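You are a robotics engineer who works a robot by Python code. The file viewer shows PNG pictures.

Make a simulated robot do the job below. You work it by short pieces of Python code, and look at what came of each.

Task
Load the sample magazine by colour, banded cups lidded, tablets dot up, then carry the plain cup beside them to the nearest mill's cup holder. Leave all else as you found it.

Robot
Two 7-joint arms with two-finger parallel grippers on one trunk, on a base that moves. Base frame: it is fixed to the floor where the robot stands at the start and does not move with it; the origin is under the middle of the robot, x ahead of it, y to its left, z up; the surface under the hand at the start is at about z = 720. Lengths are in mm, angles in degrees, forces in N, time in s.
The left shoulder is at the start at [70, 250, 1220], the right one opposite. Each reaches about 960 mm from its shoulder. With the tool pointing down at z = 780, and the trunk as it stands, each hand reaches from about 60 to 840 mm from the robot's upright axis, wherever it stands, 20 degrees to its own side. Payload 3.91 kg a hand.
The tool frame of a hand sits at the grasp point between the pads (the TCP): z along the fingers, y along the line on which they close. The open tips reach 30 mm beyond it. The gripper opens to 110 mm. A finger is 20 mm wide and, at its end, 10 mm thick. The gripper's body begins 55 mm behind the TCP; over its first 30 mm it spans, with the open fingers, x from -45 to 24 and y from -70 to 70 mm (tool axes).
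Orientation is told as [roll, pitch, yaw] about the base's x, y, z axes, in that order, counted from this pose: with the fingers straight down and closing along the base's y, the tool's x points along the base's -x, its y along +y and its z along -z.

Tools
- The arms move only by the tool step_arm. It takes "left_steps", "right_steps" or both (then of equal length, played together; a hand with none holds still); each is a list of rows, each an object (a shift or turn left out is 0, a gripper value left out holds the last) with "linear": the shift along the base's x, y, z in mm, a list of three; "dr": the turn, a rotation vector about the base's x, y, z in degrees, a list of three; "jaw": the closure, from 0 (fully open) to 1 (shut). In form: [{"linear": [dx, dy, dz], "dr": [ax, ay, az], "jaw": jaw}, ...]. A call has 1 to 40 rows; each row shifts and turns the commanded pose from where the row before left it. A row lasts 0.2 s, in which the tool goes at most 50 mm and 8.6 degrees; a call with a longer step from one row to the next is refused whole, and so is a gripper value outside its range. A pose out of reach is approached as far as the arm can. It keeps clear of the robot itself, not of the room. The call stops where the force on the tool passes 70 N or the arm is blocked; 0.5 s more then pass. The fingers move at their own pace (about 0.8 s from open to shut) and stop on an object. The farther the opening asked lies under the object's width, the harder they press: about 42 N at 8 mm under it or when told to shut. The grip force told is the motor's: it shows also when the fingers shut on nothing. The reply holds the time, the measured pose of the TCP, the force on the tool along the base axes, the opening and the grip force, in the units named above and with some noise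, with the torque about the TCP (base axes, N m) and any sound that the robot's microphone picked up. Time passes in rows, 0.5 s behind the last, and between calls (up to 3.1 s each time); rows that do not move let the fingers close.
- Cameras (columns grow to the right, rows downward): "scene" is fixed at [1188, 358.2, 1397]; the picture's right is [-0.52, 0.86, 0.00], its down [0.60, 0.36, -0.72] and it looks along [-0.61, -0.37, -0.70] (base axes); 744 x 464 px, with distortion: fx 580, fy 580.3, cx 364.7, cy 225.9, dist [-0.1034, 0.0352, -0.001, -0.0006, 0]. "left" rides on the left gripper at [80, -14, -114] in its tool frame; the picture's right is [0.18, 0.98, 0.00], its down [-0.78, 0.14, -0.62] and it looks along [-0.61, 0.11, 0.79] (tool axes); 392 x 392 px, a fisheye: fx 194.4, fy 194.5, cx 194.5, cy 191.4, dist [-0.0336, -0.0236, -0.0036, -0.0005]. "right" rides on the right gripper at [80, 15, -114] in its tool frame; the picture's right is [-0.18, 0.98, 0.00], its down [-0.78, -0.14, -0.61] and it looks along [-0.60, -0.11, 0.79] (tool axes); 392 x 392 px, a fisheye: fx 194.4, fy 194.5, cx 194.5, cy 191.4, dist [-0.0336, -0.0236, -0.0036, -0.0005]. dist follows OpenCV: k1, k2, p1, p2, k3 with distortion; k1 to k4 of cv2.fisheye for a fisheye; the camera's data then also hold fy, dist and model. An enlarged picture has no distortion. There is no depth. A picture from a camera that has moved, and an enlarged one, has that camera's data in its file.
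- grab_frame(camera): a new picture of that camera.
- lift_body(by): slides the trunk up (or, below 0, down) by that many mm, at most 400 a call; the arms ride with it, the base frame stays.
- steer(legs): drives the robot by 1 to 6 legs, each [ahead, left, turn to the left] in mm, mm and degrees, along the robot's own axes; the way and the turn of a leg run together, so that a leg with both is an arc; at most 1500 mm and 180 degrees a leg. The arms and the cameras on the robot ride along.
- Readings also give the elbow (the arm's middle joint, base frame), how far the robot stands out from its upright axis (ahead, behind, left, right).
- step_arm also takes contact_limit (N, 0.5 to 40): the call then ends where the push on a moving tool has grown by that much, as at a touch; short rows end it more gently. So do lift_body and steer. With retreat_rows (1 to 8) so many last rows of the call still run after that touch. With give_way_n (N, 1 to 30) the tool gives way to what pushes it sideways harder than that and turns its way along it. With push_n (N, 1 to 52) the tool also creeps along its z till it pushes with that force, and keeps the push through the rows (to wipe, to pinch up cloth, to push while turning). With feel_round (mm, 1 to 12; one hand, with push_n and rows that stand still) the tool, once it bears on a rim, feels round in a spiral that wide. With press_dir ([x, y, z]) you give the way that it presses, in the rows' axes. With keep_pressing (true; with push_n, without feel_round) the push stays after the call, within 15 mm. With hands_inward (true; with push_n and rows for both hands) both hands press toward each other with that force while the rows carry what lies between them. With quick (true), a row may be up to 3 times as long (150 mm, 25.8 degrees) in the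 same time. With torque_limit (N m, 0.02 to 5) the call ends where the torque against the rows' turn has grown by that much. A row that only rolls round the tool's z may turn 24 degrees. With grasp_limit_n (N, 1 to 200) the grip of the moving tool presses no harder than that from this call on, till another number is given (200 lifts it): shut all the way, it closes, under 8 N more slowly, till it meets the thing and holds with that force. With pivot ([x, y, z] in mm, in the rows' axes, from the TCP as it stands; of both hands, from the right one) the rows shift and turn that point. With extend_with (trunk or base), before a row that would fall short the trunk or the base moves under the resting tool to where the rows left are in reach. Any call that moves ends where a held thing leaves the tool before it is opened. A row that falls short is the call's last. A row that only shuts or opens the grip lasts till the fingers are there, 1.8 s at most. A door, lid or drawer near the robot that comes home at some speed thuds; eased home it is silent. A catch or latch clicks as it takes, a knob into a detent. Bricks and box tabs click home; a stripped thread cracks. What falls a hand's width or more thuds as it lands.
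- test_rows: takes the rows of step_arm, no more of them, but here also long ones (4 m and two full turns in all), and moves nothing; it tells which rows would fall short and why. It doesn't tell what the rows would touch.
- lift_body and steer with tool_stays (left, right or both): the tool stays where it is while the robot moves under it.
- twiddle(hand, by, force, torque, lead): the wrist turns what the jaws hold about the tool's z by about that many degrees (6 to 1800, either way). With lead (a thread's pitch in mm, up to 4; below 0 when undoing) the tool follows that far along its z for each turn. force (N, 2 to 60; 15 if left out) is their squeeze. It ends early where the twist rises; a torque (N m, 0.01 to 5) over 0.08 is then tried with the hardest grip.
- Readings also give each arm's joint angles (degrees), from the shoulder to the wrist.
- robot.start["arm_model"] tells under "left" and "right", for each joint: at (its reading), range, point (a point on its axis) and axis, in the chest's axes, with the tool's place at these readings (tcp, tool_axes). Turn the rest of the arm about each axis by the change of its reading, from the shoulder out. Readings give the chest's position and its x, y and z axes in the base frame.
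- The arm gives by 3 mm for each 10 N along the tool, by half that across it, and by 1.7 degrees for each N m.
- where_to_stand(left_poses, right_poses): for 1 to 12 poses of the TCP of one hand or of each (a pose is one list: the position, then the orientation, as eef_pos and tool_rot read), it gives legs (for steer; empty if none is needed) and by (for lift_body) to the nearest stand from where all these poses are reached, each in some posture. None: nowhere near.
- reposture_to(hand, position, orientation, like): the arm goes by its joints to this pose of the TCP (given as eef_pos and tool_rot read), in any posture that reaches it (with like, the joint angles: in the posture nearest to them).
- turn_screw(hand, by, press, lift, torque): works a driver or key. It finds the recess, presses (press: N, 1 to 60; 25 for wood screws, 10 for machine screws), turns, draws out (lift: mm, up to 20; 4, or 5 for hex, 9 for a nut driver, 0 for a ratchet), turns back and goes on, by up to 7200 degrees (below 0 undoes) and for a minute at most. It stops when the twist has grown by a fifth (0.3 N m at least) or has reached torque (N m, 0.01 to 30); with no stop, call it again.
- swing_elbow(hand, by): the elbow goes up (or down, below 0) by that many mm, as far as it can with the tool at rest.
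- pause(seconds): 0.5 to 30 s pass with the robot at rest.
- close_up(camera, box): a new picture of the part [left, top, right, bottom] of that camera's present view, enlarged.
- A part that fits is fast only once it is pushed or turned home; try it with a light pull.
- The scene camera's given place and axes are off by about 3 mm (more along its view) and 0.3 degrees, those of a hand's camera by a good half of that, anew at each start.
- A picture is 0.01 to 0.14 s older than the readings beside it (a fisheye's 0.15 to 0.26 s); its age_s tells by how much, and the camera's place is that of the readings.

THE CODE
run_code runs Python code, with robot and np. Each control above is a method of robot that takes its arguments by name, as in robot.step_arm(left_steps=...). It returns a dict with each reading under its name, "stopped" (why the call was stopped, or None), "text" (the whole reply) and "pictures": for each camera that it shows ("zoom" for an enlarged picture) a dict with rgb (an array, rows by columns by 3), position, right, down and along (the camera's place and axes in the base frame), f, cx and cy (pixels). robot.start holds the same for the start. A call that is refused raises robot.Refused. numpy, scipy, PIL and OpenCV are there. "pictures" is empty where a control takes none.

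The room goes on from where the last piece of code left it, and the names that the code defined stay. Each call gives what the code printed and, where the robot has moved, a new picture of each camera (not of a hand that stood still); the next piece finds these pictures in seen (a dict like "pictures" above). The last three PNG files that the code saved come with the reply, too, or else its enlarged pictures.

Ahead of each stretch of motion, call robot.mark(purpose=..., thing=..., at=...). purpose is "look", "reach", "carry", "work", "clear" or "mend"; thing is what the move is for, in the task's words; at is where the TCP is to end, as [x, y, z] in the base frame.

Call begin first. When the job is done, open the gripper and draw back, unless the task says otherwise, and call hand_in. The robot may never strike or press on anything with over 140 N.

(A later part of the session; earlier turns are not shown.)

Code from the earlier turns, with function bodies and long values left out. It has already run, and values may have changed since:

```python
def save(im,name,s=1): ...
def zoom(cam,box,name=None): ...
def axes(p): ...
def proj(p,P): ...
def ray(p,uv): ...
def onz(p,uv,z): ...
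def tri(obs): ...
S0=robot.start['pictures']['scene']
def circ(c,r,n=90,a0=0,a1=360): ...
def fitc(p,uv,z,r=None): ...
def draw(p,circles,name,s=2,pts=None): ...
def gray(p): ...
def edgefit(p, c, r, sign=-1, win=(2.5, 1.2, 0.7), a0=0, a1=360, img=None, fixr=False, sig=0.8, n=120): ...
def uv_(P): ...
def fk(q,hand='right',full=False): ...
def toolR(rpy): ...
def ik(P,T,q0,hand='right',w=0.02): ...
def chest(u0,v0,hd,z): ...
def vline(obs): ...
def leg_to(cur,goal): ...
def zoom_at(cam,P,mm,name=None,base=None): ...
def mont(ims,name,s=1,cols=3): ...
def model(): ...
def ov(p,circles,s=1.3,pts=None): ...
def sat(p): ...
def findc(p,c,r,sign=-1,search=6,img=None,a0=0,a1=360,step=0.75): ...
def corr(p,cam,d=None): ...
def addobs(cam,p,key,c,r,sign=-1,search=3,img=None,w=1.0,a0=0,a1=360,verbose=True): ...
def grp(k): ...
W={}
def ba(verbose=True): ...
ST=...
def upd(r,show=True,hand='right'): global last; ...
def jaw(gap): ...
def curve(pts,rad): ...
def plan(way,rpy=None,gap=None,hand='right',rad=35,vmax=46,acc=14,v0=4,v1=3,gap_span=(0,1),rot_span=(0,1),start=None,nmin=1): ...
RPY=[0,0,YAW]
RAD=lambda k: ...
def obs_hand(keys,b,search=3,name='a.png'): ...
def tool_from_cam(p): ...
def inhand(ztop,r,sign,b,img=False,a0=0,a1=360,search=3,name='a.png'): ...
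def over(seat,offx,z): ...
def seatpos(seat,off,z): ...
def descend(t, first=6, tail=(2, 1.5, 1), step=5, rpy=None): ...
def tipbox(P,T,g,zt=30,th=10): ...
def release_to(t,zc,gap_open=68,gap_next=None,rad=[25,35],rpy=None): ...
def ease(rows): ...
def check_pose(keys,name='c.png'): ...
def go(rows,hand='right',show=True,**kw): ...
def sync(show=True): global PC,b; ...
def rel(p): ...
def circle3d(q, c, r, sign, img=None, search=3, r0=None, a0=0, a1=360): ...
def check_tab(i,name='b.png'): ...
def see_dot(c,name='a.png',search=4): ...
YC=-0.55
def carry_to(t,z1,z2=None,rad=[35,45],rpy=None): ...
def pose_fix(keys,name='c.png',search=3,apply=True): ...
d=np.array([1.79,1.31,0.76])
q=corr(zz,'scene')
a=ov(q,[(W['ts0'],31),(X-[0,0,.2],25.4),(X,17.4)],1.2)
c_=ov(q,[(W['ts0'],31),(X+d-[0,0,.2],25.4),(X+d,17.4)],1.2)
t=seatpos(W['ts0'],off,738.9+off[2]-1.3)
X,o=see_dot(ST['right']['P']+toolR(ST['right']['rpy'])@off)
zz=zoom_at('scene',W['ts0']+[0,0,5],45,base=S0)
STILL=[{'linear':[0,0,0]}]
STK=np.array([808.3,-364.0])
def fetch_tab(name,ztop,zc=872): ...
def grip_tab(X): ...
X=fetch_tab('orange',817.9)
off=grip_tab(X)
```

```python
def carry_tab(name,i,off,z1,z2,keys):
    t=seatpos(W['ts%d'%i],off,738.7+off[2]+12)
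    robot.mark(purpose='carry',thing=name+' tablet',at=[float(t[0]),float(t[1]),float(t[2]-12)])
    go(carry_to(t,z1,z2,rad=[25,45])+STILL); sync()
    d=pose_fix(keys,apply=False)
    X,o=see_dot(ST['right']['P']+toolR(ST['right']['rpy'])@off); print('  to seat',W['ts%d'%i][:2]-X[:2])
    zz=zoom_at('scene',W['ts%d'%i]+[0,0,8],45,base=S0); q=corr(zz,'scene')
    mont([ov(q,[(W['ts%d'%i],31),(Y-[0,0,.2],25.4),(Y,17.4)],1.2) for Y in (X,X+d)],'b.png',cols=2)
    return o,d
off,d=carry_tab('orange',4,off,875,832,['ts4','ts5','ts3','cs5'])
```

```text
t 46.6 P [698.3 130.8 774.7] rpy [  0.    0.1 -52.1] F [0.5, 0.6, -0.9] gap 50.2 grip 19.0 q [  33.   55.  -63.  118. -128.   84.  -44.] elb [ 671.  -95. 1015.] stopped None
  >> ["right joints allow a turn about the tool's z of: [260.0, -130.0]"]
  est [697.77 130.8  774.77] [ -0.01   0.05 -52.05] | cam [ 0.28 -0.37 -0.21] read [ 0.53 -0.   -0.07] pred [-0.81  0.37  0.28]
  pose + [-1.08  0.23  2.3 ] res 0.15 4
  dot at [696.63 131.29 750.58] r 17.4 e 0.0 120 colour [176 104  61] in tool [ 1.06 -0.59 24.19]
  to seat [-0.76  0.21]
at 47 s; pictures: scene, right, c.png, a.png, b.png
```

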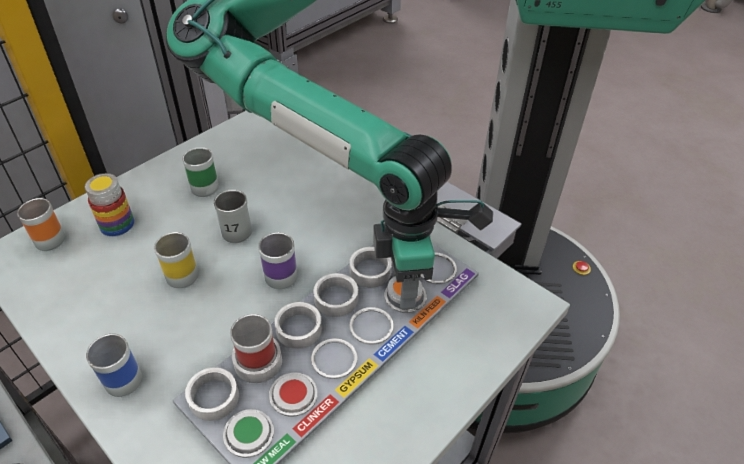

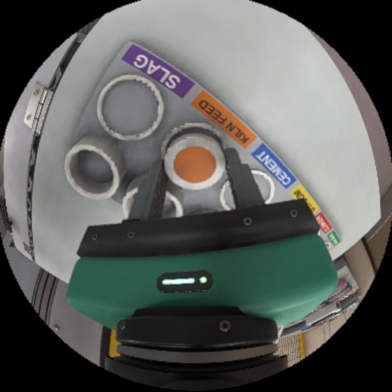

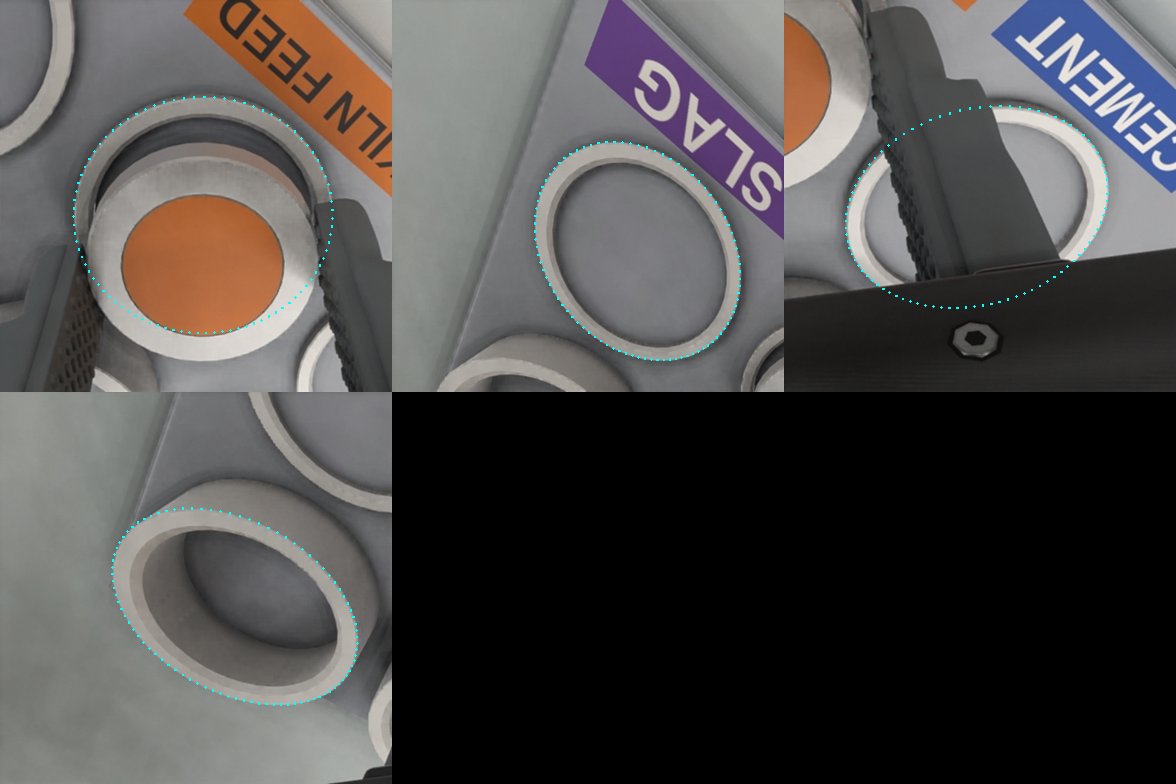

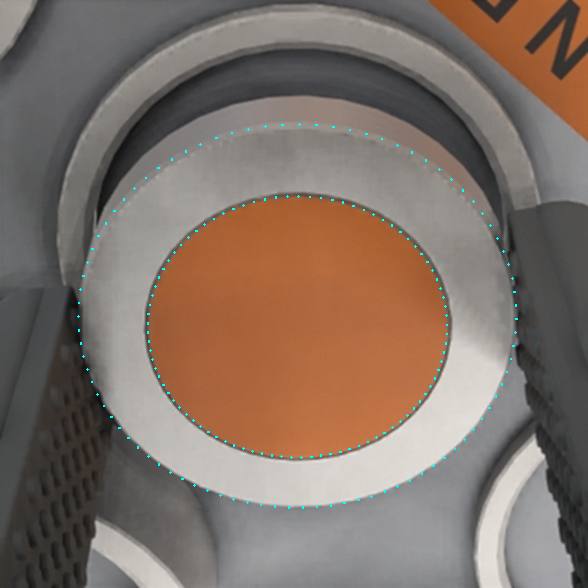

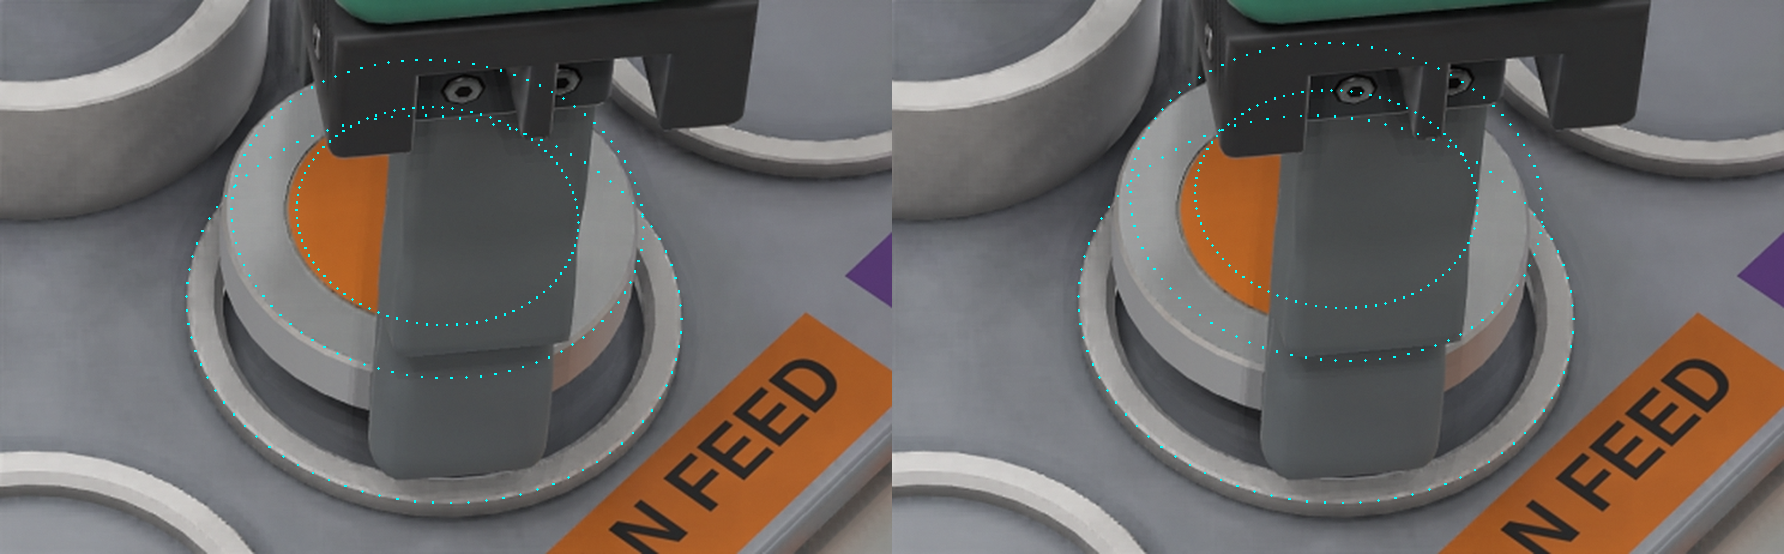

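```python
def set_tab(i,off,dxy=(0,0)):
    t=seatpos(W['ts%d'%i],off,737.2+off[2])-[dxy[0],dxy[1],0]
    r=go(descend(t,first=2,tail=(2,1.5,1,.5),step=4),contact_limit=5); sync()
    top=ST['right']['P'][2]-off[2]; print('  tablet top at',round(top,2))
    X,o=see_dot(ST['right']['P']+toolR(ST['right']['rpy'])@off); pose_fix(['ts%d'%i],apply=False)
    return top,o
top,o=set_tab(4,off,(-0.3,-0.27))
assert top<739.6 and abs(o[2]-off[2])<0.8
X=fetch_tab('yellow',809.3,zc=862); check_tab(4,'c.png')
assert abs(X[2]-809.3)<2.2 and np.linalg.norm(X[:2]-STK)<4
off=grip_tab(X)
```

```text
t 48.4 P [695.7 131.9 763.2] rpy [  0.    0.1 -52.1] F [-0.4, -1.0, -0.2] gap 50.2 grip 21.4 q [  32.   54.  -64.  117. -128.   83.  -45.] elb [ 671.  -90. 1013.] stopped stopped in row 7 (right hand): the force on the tool changed by as much as was asked; the commanded pose now lies on the row's line, as far along as the tool got
  >> ["right joints allow a turn about the tool's z of: [250.0, -140.0]", "stopped in row 7 (right hand): the force on the tool changed by as much as was asked; the commanded pose now lies on the row's line, as far along as the tool got"]
  est [695.73 132.19 763.73] [ -0.04   0.11 -52.09] | cam [0.03 0.29 0.53] read [-0.03 -0.29 -0.53] pred None
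  tablet top at 739.54
  dot at [694.58 132.66 739.46] r 17.37 e 0.0 120 colour [191 113  69] in tool [ 1.03 -0.6  24.27]
  pose + [ 1.01 -0.56  0.49] res 0.01 1
t 53.4 P [ 810.2 -362.2  850. ] rpy [ -0.1  -0.2 -52. ] F [0.6, 0.6, 0.0] gap 70.3 grip 0.1 q [  26.  102.  -70.   87.  -73.   48. -121.] elb [ 592. -257. 1283.] stopped None
  >> ["right joints allow a turn about the tool's z of: [360.0, -50.0]"]
  est [ 809.43 -363.3   849.96] [ -0.01  -0.12 -51.98] | cam [-0.08 -0.74 -0.39] read [0.77 1.1  0.04] pred [-0.69 -0.36  0.34]
  dot at [ 808.85 -363.49  809.39] r 17.39 e 0.0 120 colour [167 144  61] in tool [ 0.29 -0.56 40.57]
  tablet 4 off seat [0.51 0.8 ] r 17.48 0.0 120
t 55.6 P [ 809.1 -362.8  837.3] rpy [ -0.2   0.1 -52. ] F [-1.0, -0.6, -0.5] gap 50.5 grip 19.0 q [  26.  101.  -71.   86.  -73.   48. -121.] elb [ 597. -253. 1275.] stopped None
  >> ["right joints allow a turn about the tool's z of: [360.0, -50.0]"]
  est [ 809.07 -363.31  836.32] [ -0.13   0.05 -51.96] | cam [-0.25 -0.67  0.64] read [0.03 0.51 0.98] pred [ 0.22  0.16 -1.63]
  dot at [ 808.78 -364.07  809.71] r 17.42 e 0.01 120 colour [160 138  60] in tool [-0.44 -0.63 26.6 ]
at 56 s; pictures: scene, right, c.png, a.png, b.png
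```

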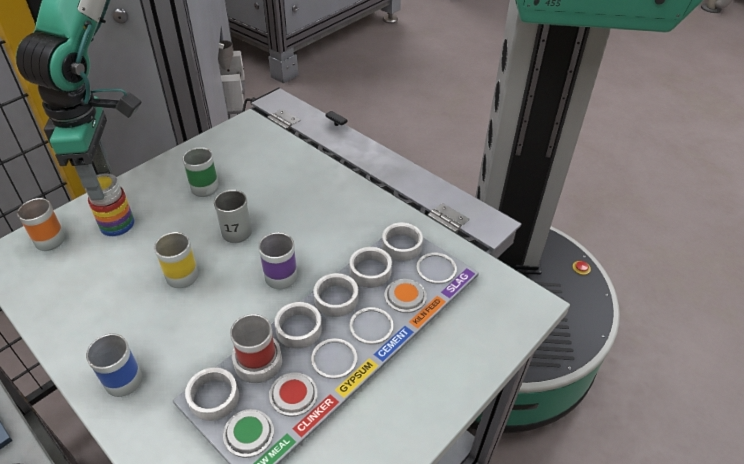

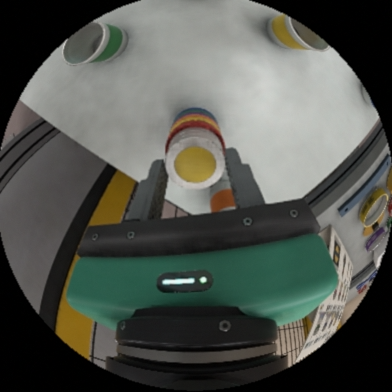

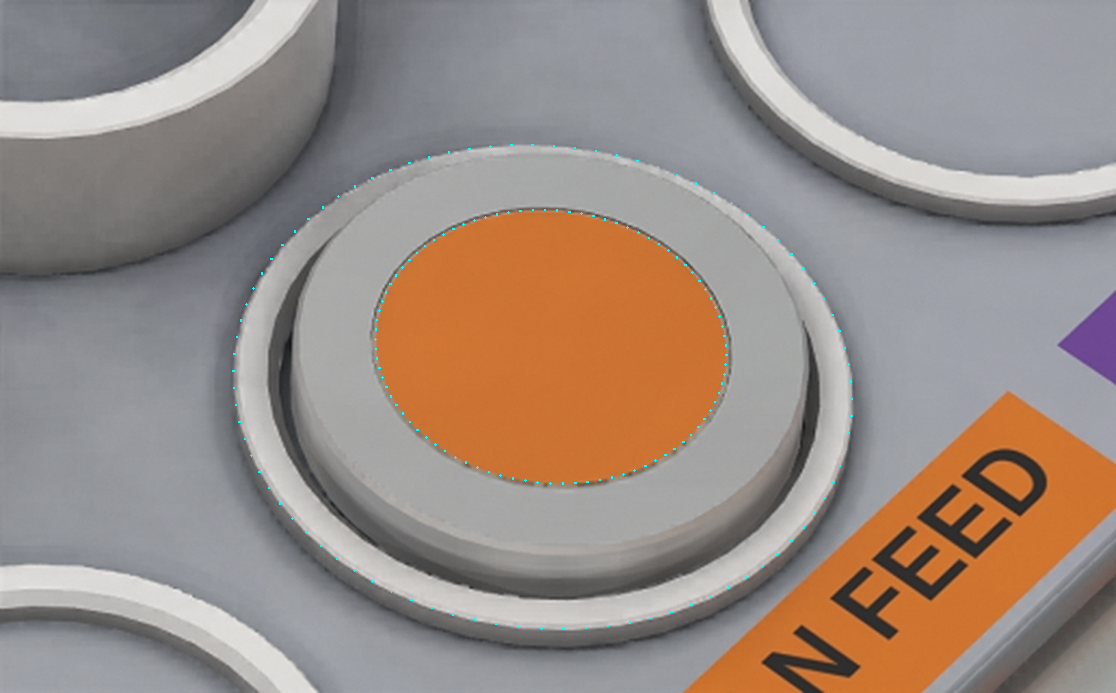

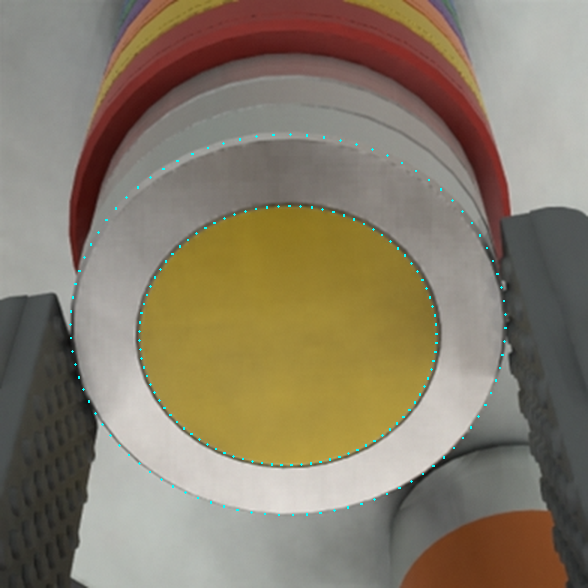

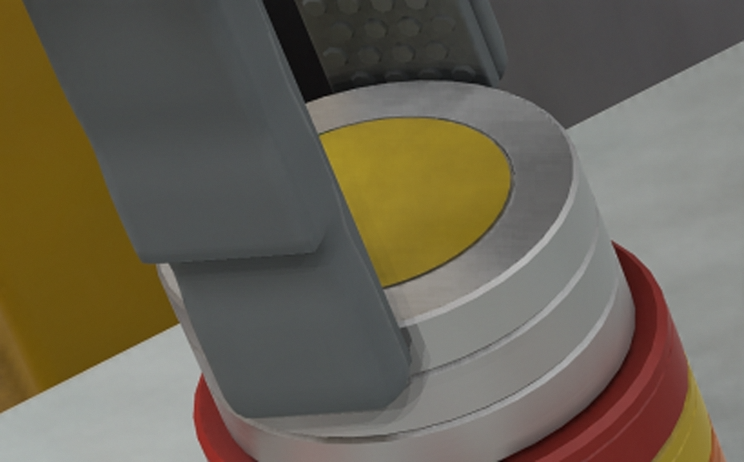

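```python
off,d=carry_tab('yellow',2,off,865,852,['ts2','ts4','ts3','cs3'])
```

```text
t 59.8 P [841.8 102.2 776.5] rpy [  0.1  -0.2 -51.9] F [-0.1, -0.3, -1.3] gap 50.2 grip 18.5 q [  39.   54.  -59.   97. -119.   82.  -64.] elb [ 690.  -74. 1029.] stopped None
  >> ["right joints allow a turn about the tool's z of: [270.0, -110.0]"]
  est [841.23 102.61 776.68] [  0.07  -0.05 -51.95] | cam [-0.5   0.65 -0.43] read [ 0.57 -0.41 -0.18] pred [-0.07 -0.24  0.62]
  pose + [0.6  0.36 1.06] res 0.14 4
  dot at [840.99 102.01 750.24] r 17.4 e 0.0 120 colour [155 134  62] in tool [-0.29 -0.59 26.44]
  to seat [-0.04 -0.38]
at 60 s; pictures: scene, right, c.png, a.png, b.png
```

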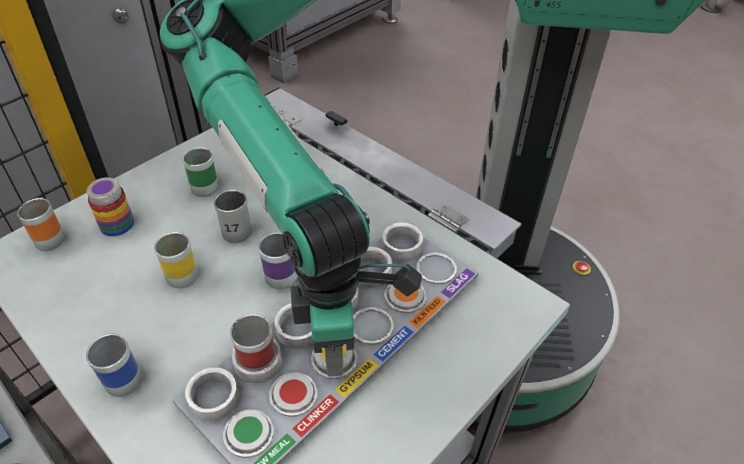

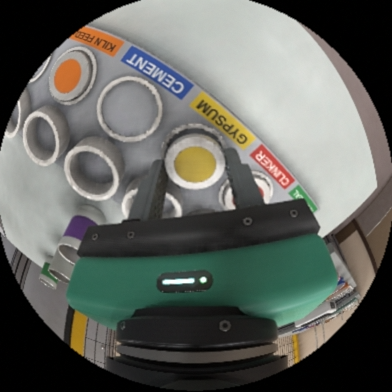

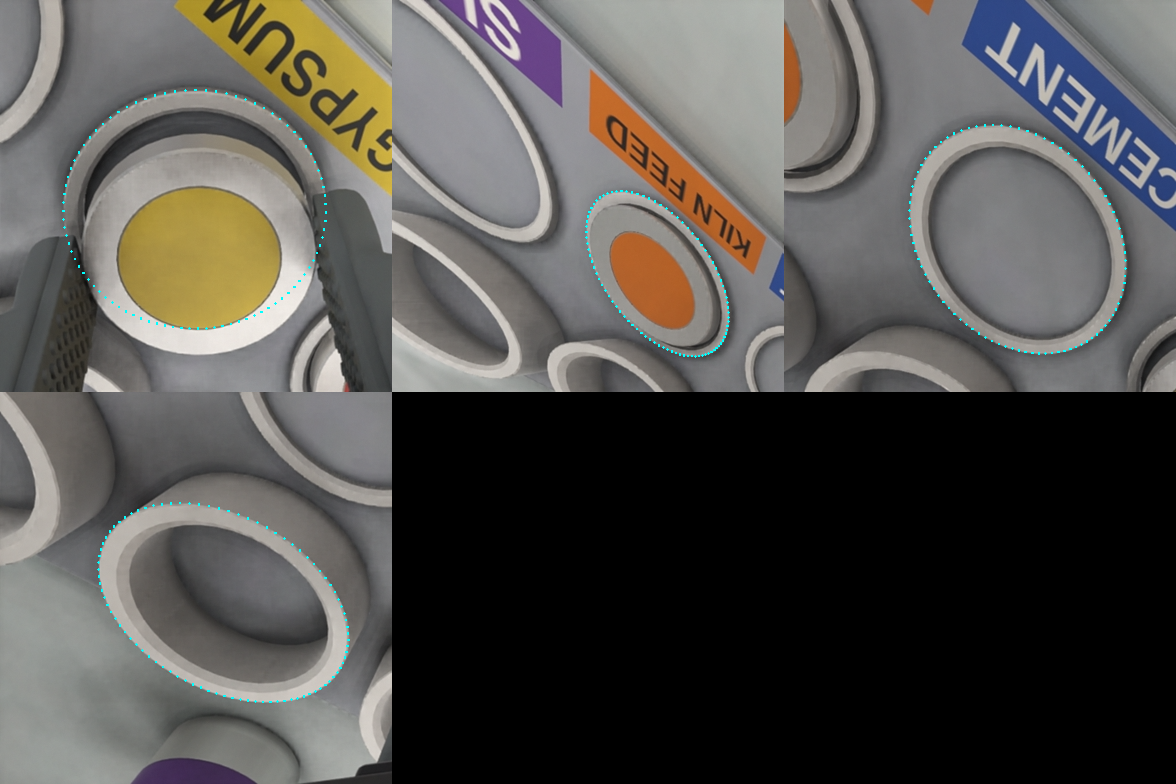

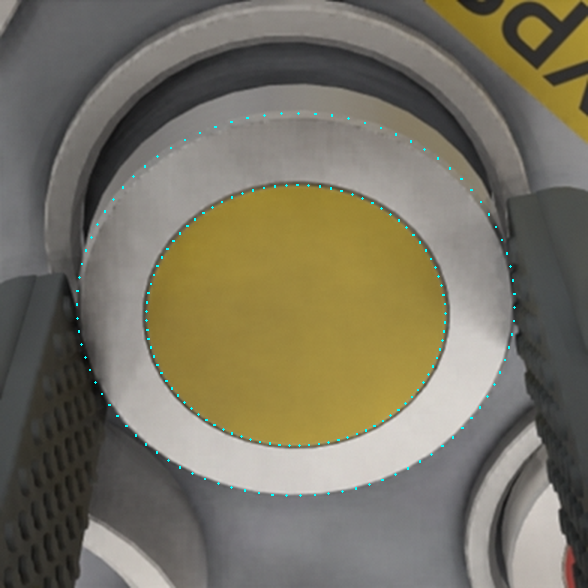

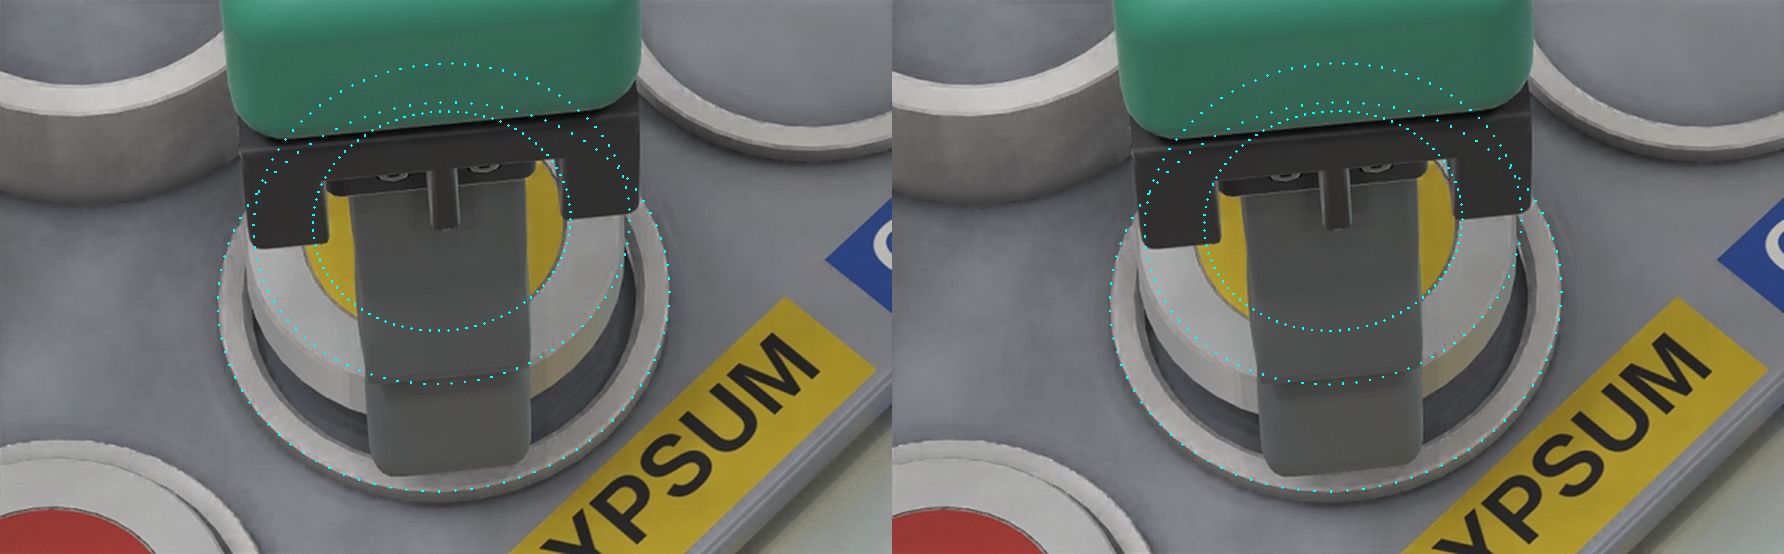

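```python
top,o=set_tab(2,off,(0.5,-0.1))
assert top<740 and abs(o[2]-off[2])<0.8
X=fetch_tab('purple',800.8,zc=864); check_tab(2,'c.png')
assert abs(X[2]-800.8)<2.2 and np.linalg.norm(X[:2]-STK)<4
off=grip_tab(X)
```

```text
t 61.6 P [840.5 102.8 765.2] rpy [  0.   -0.1 -51.9] F [0.0, -0.2, 3.2] gap 50.2 grip 18.9 q [  39.   53.  -59.   96. -120.   80.  -65.] elb [ 690.  -75. 1024.] stopped None
  >> ["right joints allow a turn about the tool's z of: [270.0, -110.0]"]
  est [840.57 102.91 764.39] [ -0.01  -0.05 -51.94] | cam [-0.09  0.69 -0.07] read [-0.07 -0.11  0.81] pred [ 0.16 -0.58 -0.75]
  tablet top at 737.95
  dot at [840.31 102.3  738.03] r 17.39 e 0.0 120 colour [153 133  63] in tool [-0.3  -0.58 26.36]
  pose + [ 0.31 -1.13  0.53] res 0.01 1
t 66.0 P [ 809.6 -364.7  841.8] rpy [  0.1  -0.2 -51.9] F [0.8, -0.2, -0.1] gap 70.2 grip 0.1 q [  24.  102.  -69.   86.  -72.   47. -122.] elb [ 597. -256. 1278.] stopped None
  >> ["right joints allow a turn about the tool's z of: [360.0, -50.0]"]
  est [ 809.42 -364.5   841.91] [  0.05  -0.06 -51.95] | cam [ 0.51 -0.64  0.22] read [ 0.18 -0.2  -0.11] pred [-0.69  0.84 -0.11]
  dot at [ 808.76 -363.85  800.26] r 17.32 e 0.01 120 colour [101  75 122] in tool [ 0.96 -0.15 41.65]
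  tablet 2 off seat [ 0.69 -0.25] r 17.47 0.0 120
t 68.3 P [ 808.5 -364.1  825.6] rpy [  0.    0.  -52.1] F [0.0, 0.1, 0.1] gap 50.1 grip 17.9 q [  23.  100.  -69.   85.  -72.   46. -122.] elb [ 601. -253. 1270.] stopped None
  >> ["right joints allow a turn about the tool's z of: [360.0, -50.0]"]
  est [ 808.89 -363.9   825.63] [ -0.01   0.03 -52.03] | cam [ 0.09 -0.19  0.09] read [-0.39 -0.2  -0.03] pred [ 0.3   0.39 -0.07]
  dot at [ 808.57 -364.62  800.82] r 17.45 e 0.01 120 colour [ 98  73 118] in tool [-0.38 -0.69 24.81]
at 68 s; pictures: scene, right, c.png, a.png, b.png
```

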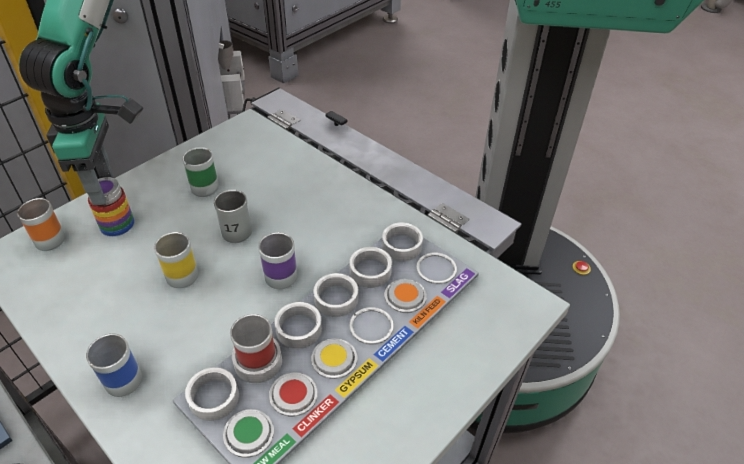

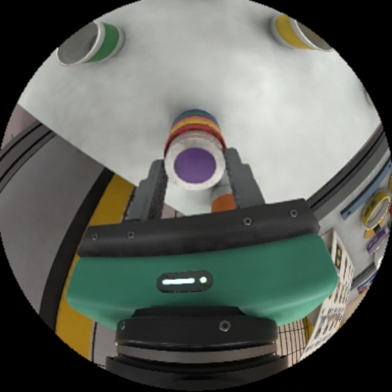

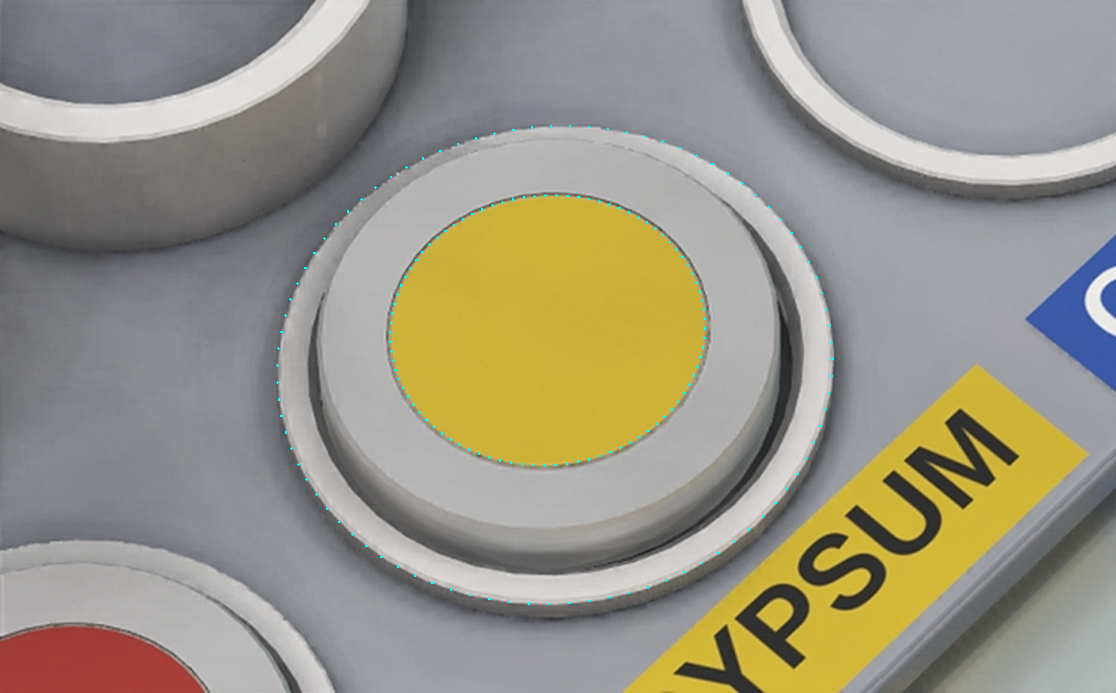

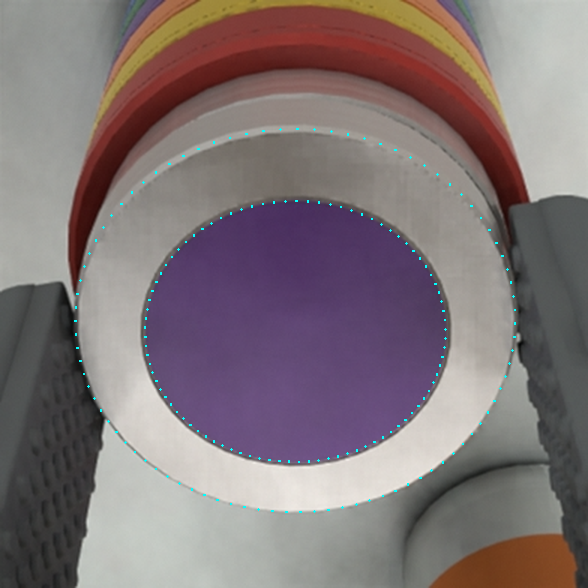

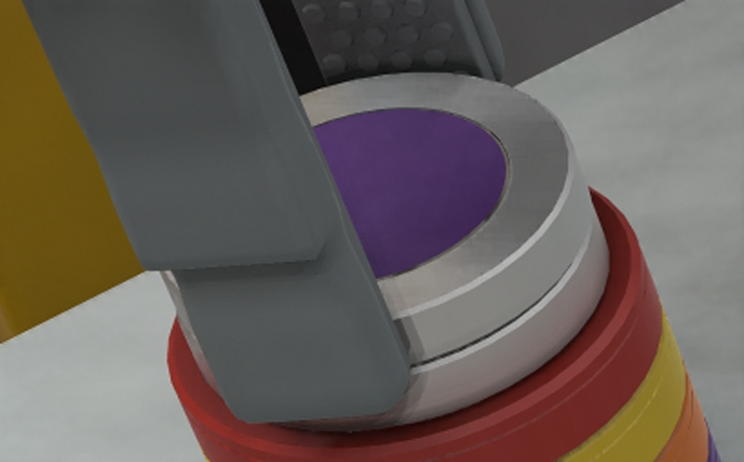

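```python
off,d=carry_tab('purple',5,off,860,830,['ts5','ts4'])
```

```text
t 73.2 P [621.7 146.3 775.7] rpy [ -0.1   0.  -52.1] F [-0.2, -1.0, -1.6] gap 50.3 grip 19.5 q [  28.   52.  -66.  126. -134.   88.  -35.] elb [657. -91. 992.] stopped None
  >> ["right joints allow a turn about the tool's z of: [240.0, -150.0]"]
  est [622.03 146.   774.98] [ -0.06   0.04 -51.99] | cam [-1.22 -1.36 -1.26] read [-0.33  0.3   0.72] pred [1.55 1.06 0.53]
  pose + [-1.25  0.47  1.01] res 0.06 2
  dot at [621.65 145.24 749.85] r 17.34 e 0.01 120 colour [ 92  72 110] in tool [-0.37 -0.75 25.13]
  to seat [1.63 1.09]
at 73 s; pictures: scene, right, c.png, a.png, b.png
```

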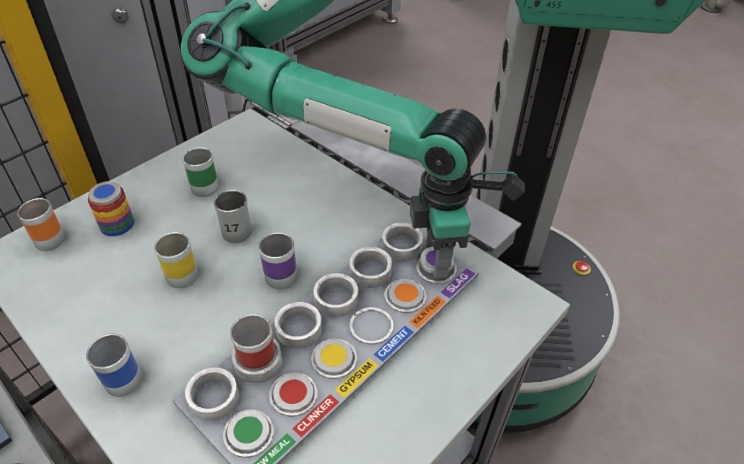

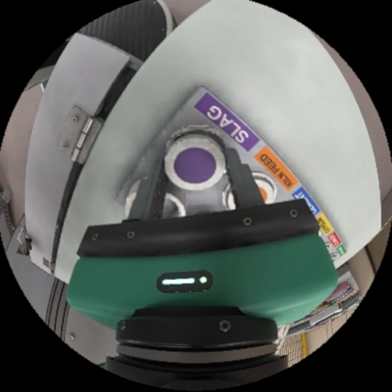

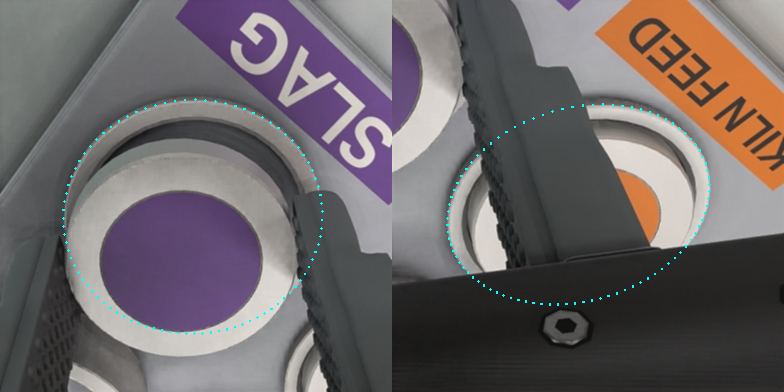

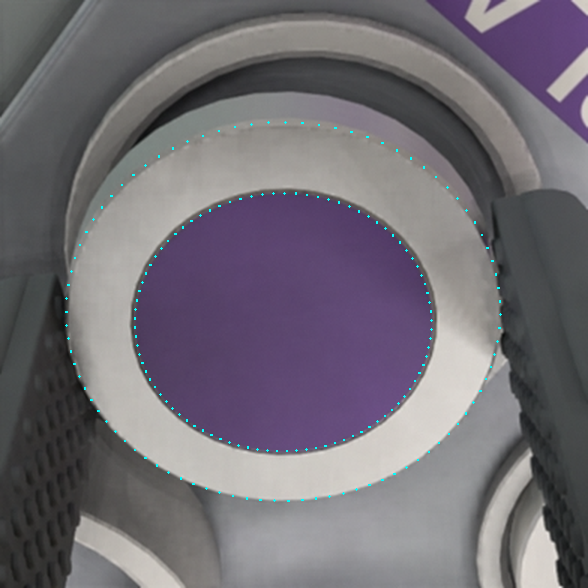

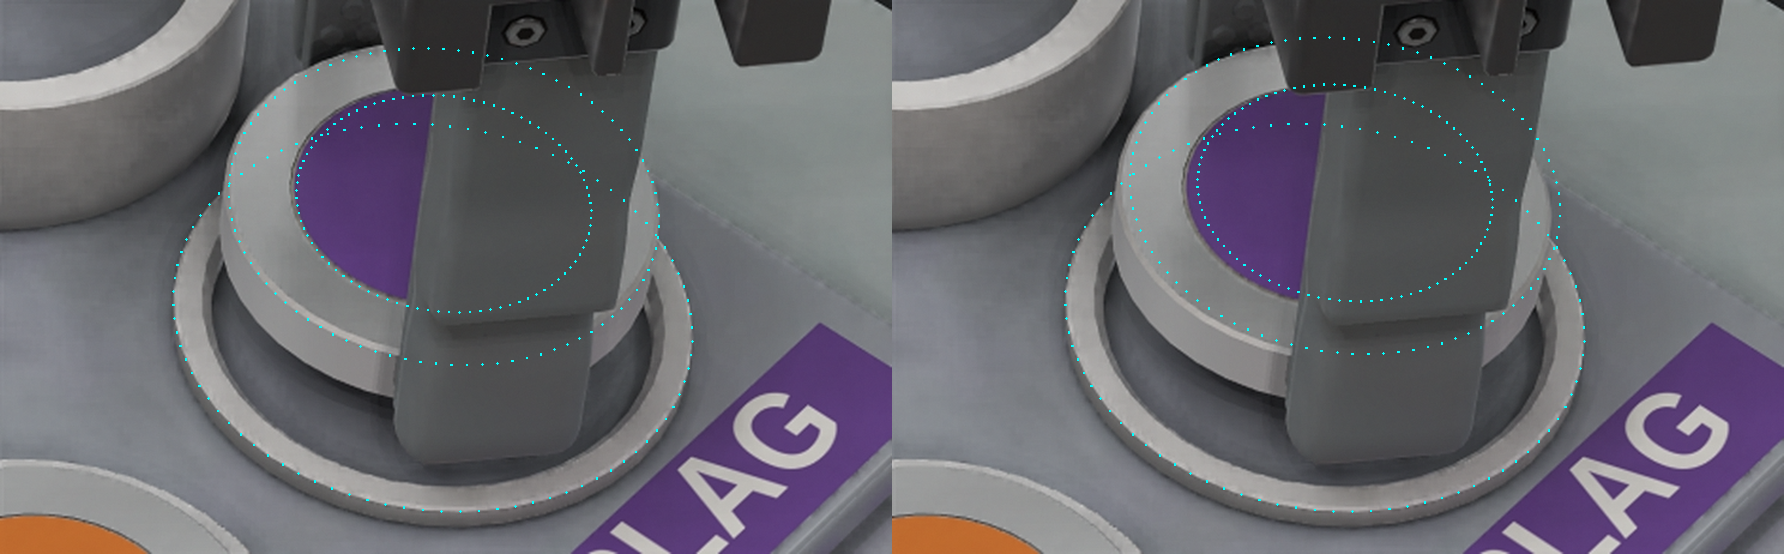

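```python
top,o=set_tab(5,off,(-0.3,-0.1))
assert top<740 and abs(o[2]-off[2])<0.8
X=fetch_tab('blue',792.2,zc=856); check_tab(5,'c.png')
assert abs(X[2]-792.2)<2.2 and np.linalg.norm(X[:2]-STK)<4
off=grip_tab(X+[0,0,0.4])
```

```text
t 75.2 P [625.3 147.1 763.6] rpy [ -0.1  -0.1 -51.9] F [-1.0, 0.1, 0.4] gap 50.3 grip 21.1 q [  28.   51.  -66.  124. -135.   87.  -36.] elb [660. -84. 989.] stopped stopped in row 7 (right hand): the force on the tool changed by as much as was asked; the commanded pose now lies on the row's line, as far along as the tool got
  >> ["right joints allow a turn about the tool's z of: [240.0, -150.0]", "stopped in row 7 (right hand): the force on the tool changed by as much as was asked; the commanded pose now lies on the row's line, as far along as the tool got"]
  est [625.24 147.07 763.94] [ -0.11  -0.11 -51.95] | cam [-0.06 -0.03  0.34] read [ 0.06  0.03 -0.34] pred None
  tablet top at 738.82
  dot at [624.83 146.35 739.06] r 17.41 e 0.04 120 colour [ 95  72 114] in tool [-0.27 -0.73 24.89]
  pose + [-0.32 -0.7   0.22] res 0.01 1
t 80.5 P [ 809.3 -361.8  833.3] rpy [  0.    0.  -51.9] F [0.5, 0.7, 0.4] gap 70.4 grip 0.0 q [  24.  101.  -69.   86.  -72.   46. -122.] elb [ 598. -253. 1275.] stopped None
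  >> ["right joints allow a turn about the tool's z of: [360.0, -50.0]"]
  est [ 809.42 -363.16  832.69] [ -0.01  -0.03 -51.95] | cam [ 0.8  -0.85 -1.12] read [-0.12  1.36  0.61] pred [-0.68 -0.51  0.51]
  dot at [ 808.77 -364.12  792.82] r 17.45 e 0.01 120 colour [ 88 109 173] in tool [-0.34 -1.1  39.87]
  tablet 5 off seat [1.26 0.51] r 17.44 0.0 120
t 82.9 P [ 809.3 -362.9  818. ] rpy [  0.1   0.1 -52. ] F [0.7, -0.7, 0.2] gap 50.3 grip 18.1 q [  23.  100.  -70.   85.  -72.   45. -122.] elb [ 603. -253. 1267.] stopped None
  >> ["right joints allow a turn about the tool's z of: [360.0, -50.0]"]
  est [ 808.99 -363.51  818.42] [  0.06   0.03 -52.  ] | cam [-0.53 -0.33  0.33] read [ 0.31  0.61 -0.42] pred [ 0.21 -0.28  0.1 ]
  dot at [ 808.6  -364.16  792.01] r 17.23 e 0.0 120 colour [ 68  85 137] in tool [-0.29 -0.73 26.42]
at 83 s; pictures: scene, right, c.png, a.png, b.png
```

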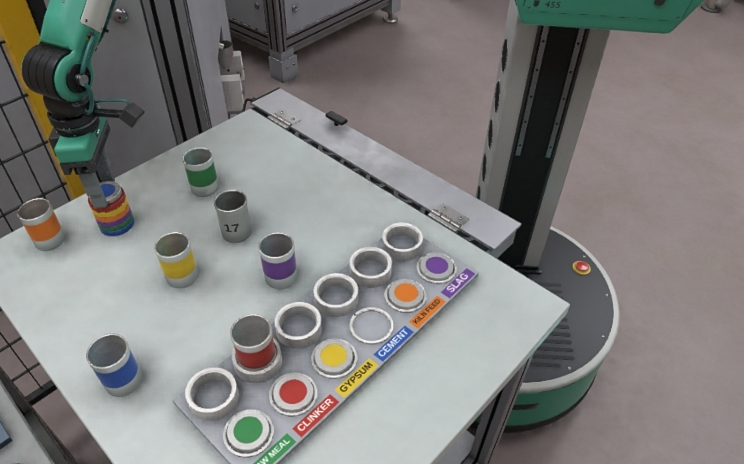

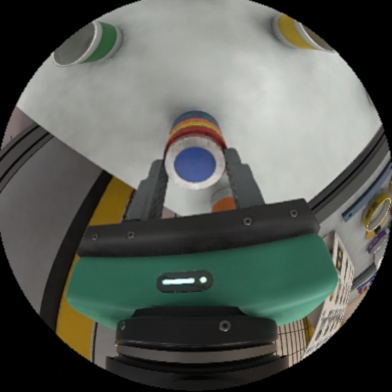

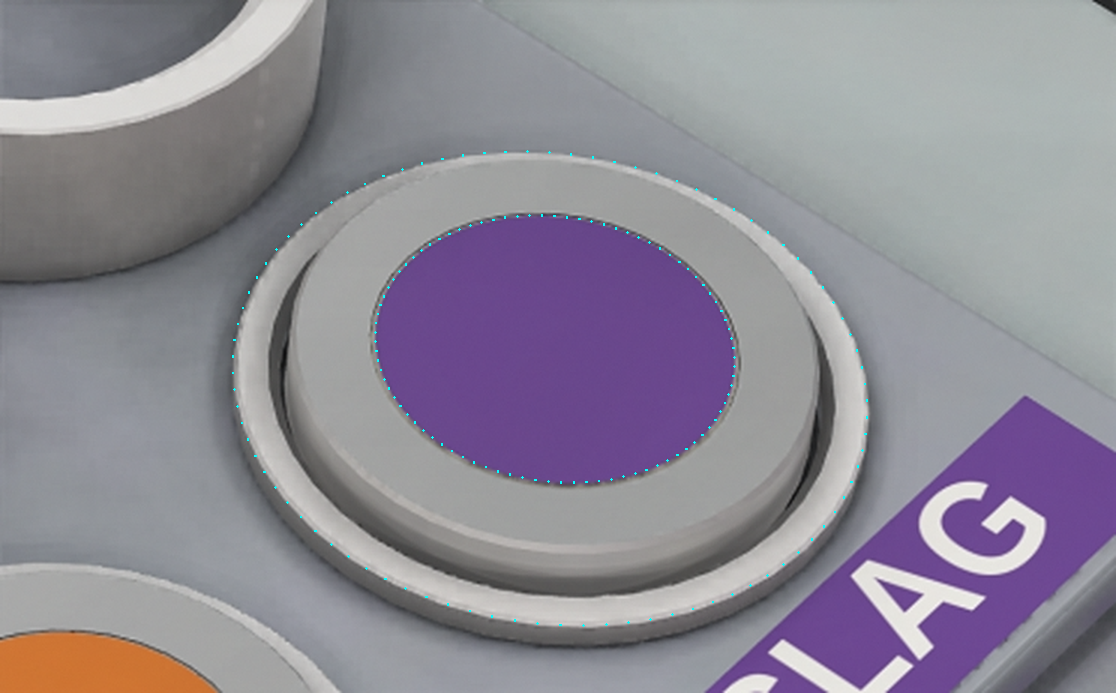

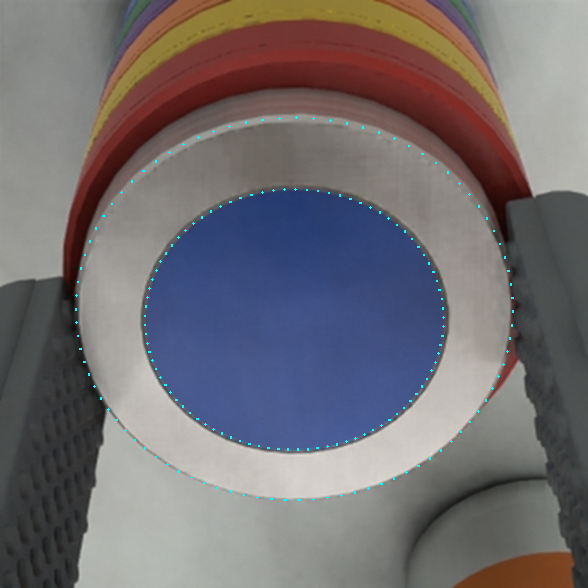

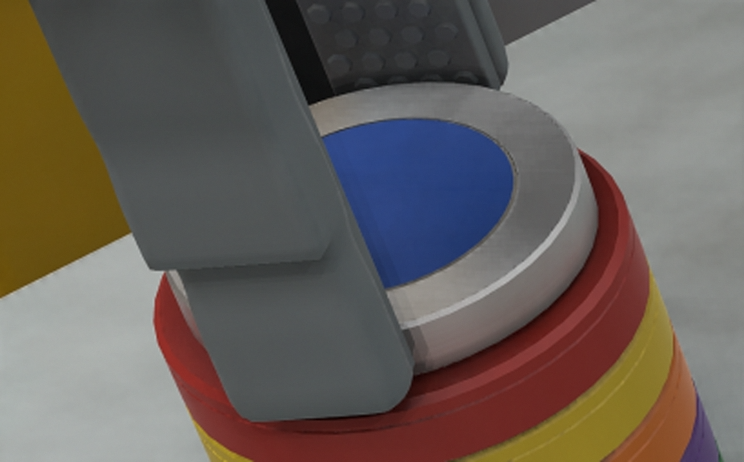

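```python
off,d=carry_tab('blue',3,off,856,838,['ts3','ts4','ts5','cs4'])
```

```text
t 86.8 P [767.6 119.  779.4] rpy [  0.    0.1 -52. ] F [-0.1, -0.1, -0.3] gap 50.3 grip 19.1 q [  36.   55.  -60.  109. -122.   83.  -54.] elb [ 679.  -91. 1027.] stopped None
  >> ["right joints allow a turn about the tool's z of: [260.0, -120.0]"]
  est [768.11 117.99 778.42] [  0.02   0.05 -51.98] | cam [-0.15 -0.22  0.32] read [-0.51  1.01  0.98] pred [ 0.66 -0.8  -1.3 ]
  pose + [-1.79  0.2   1.16] res 0.1 4
  dot at [767.65 117.57 752.33] r 17.42 e 0.01 120 colour [ 79  98 152] in tool [-0.07 -0.63 26.09]
  to seat [ 0.72 -1.06]
at 87 s; pictures: scene, right, c.png, a.png, b.png
```

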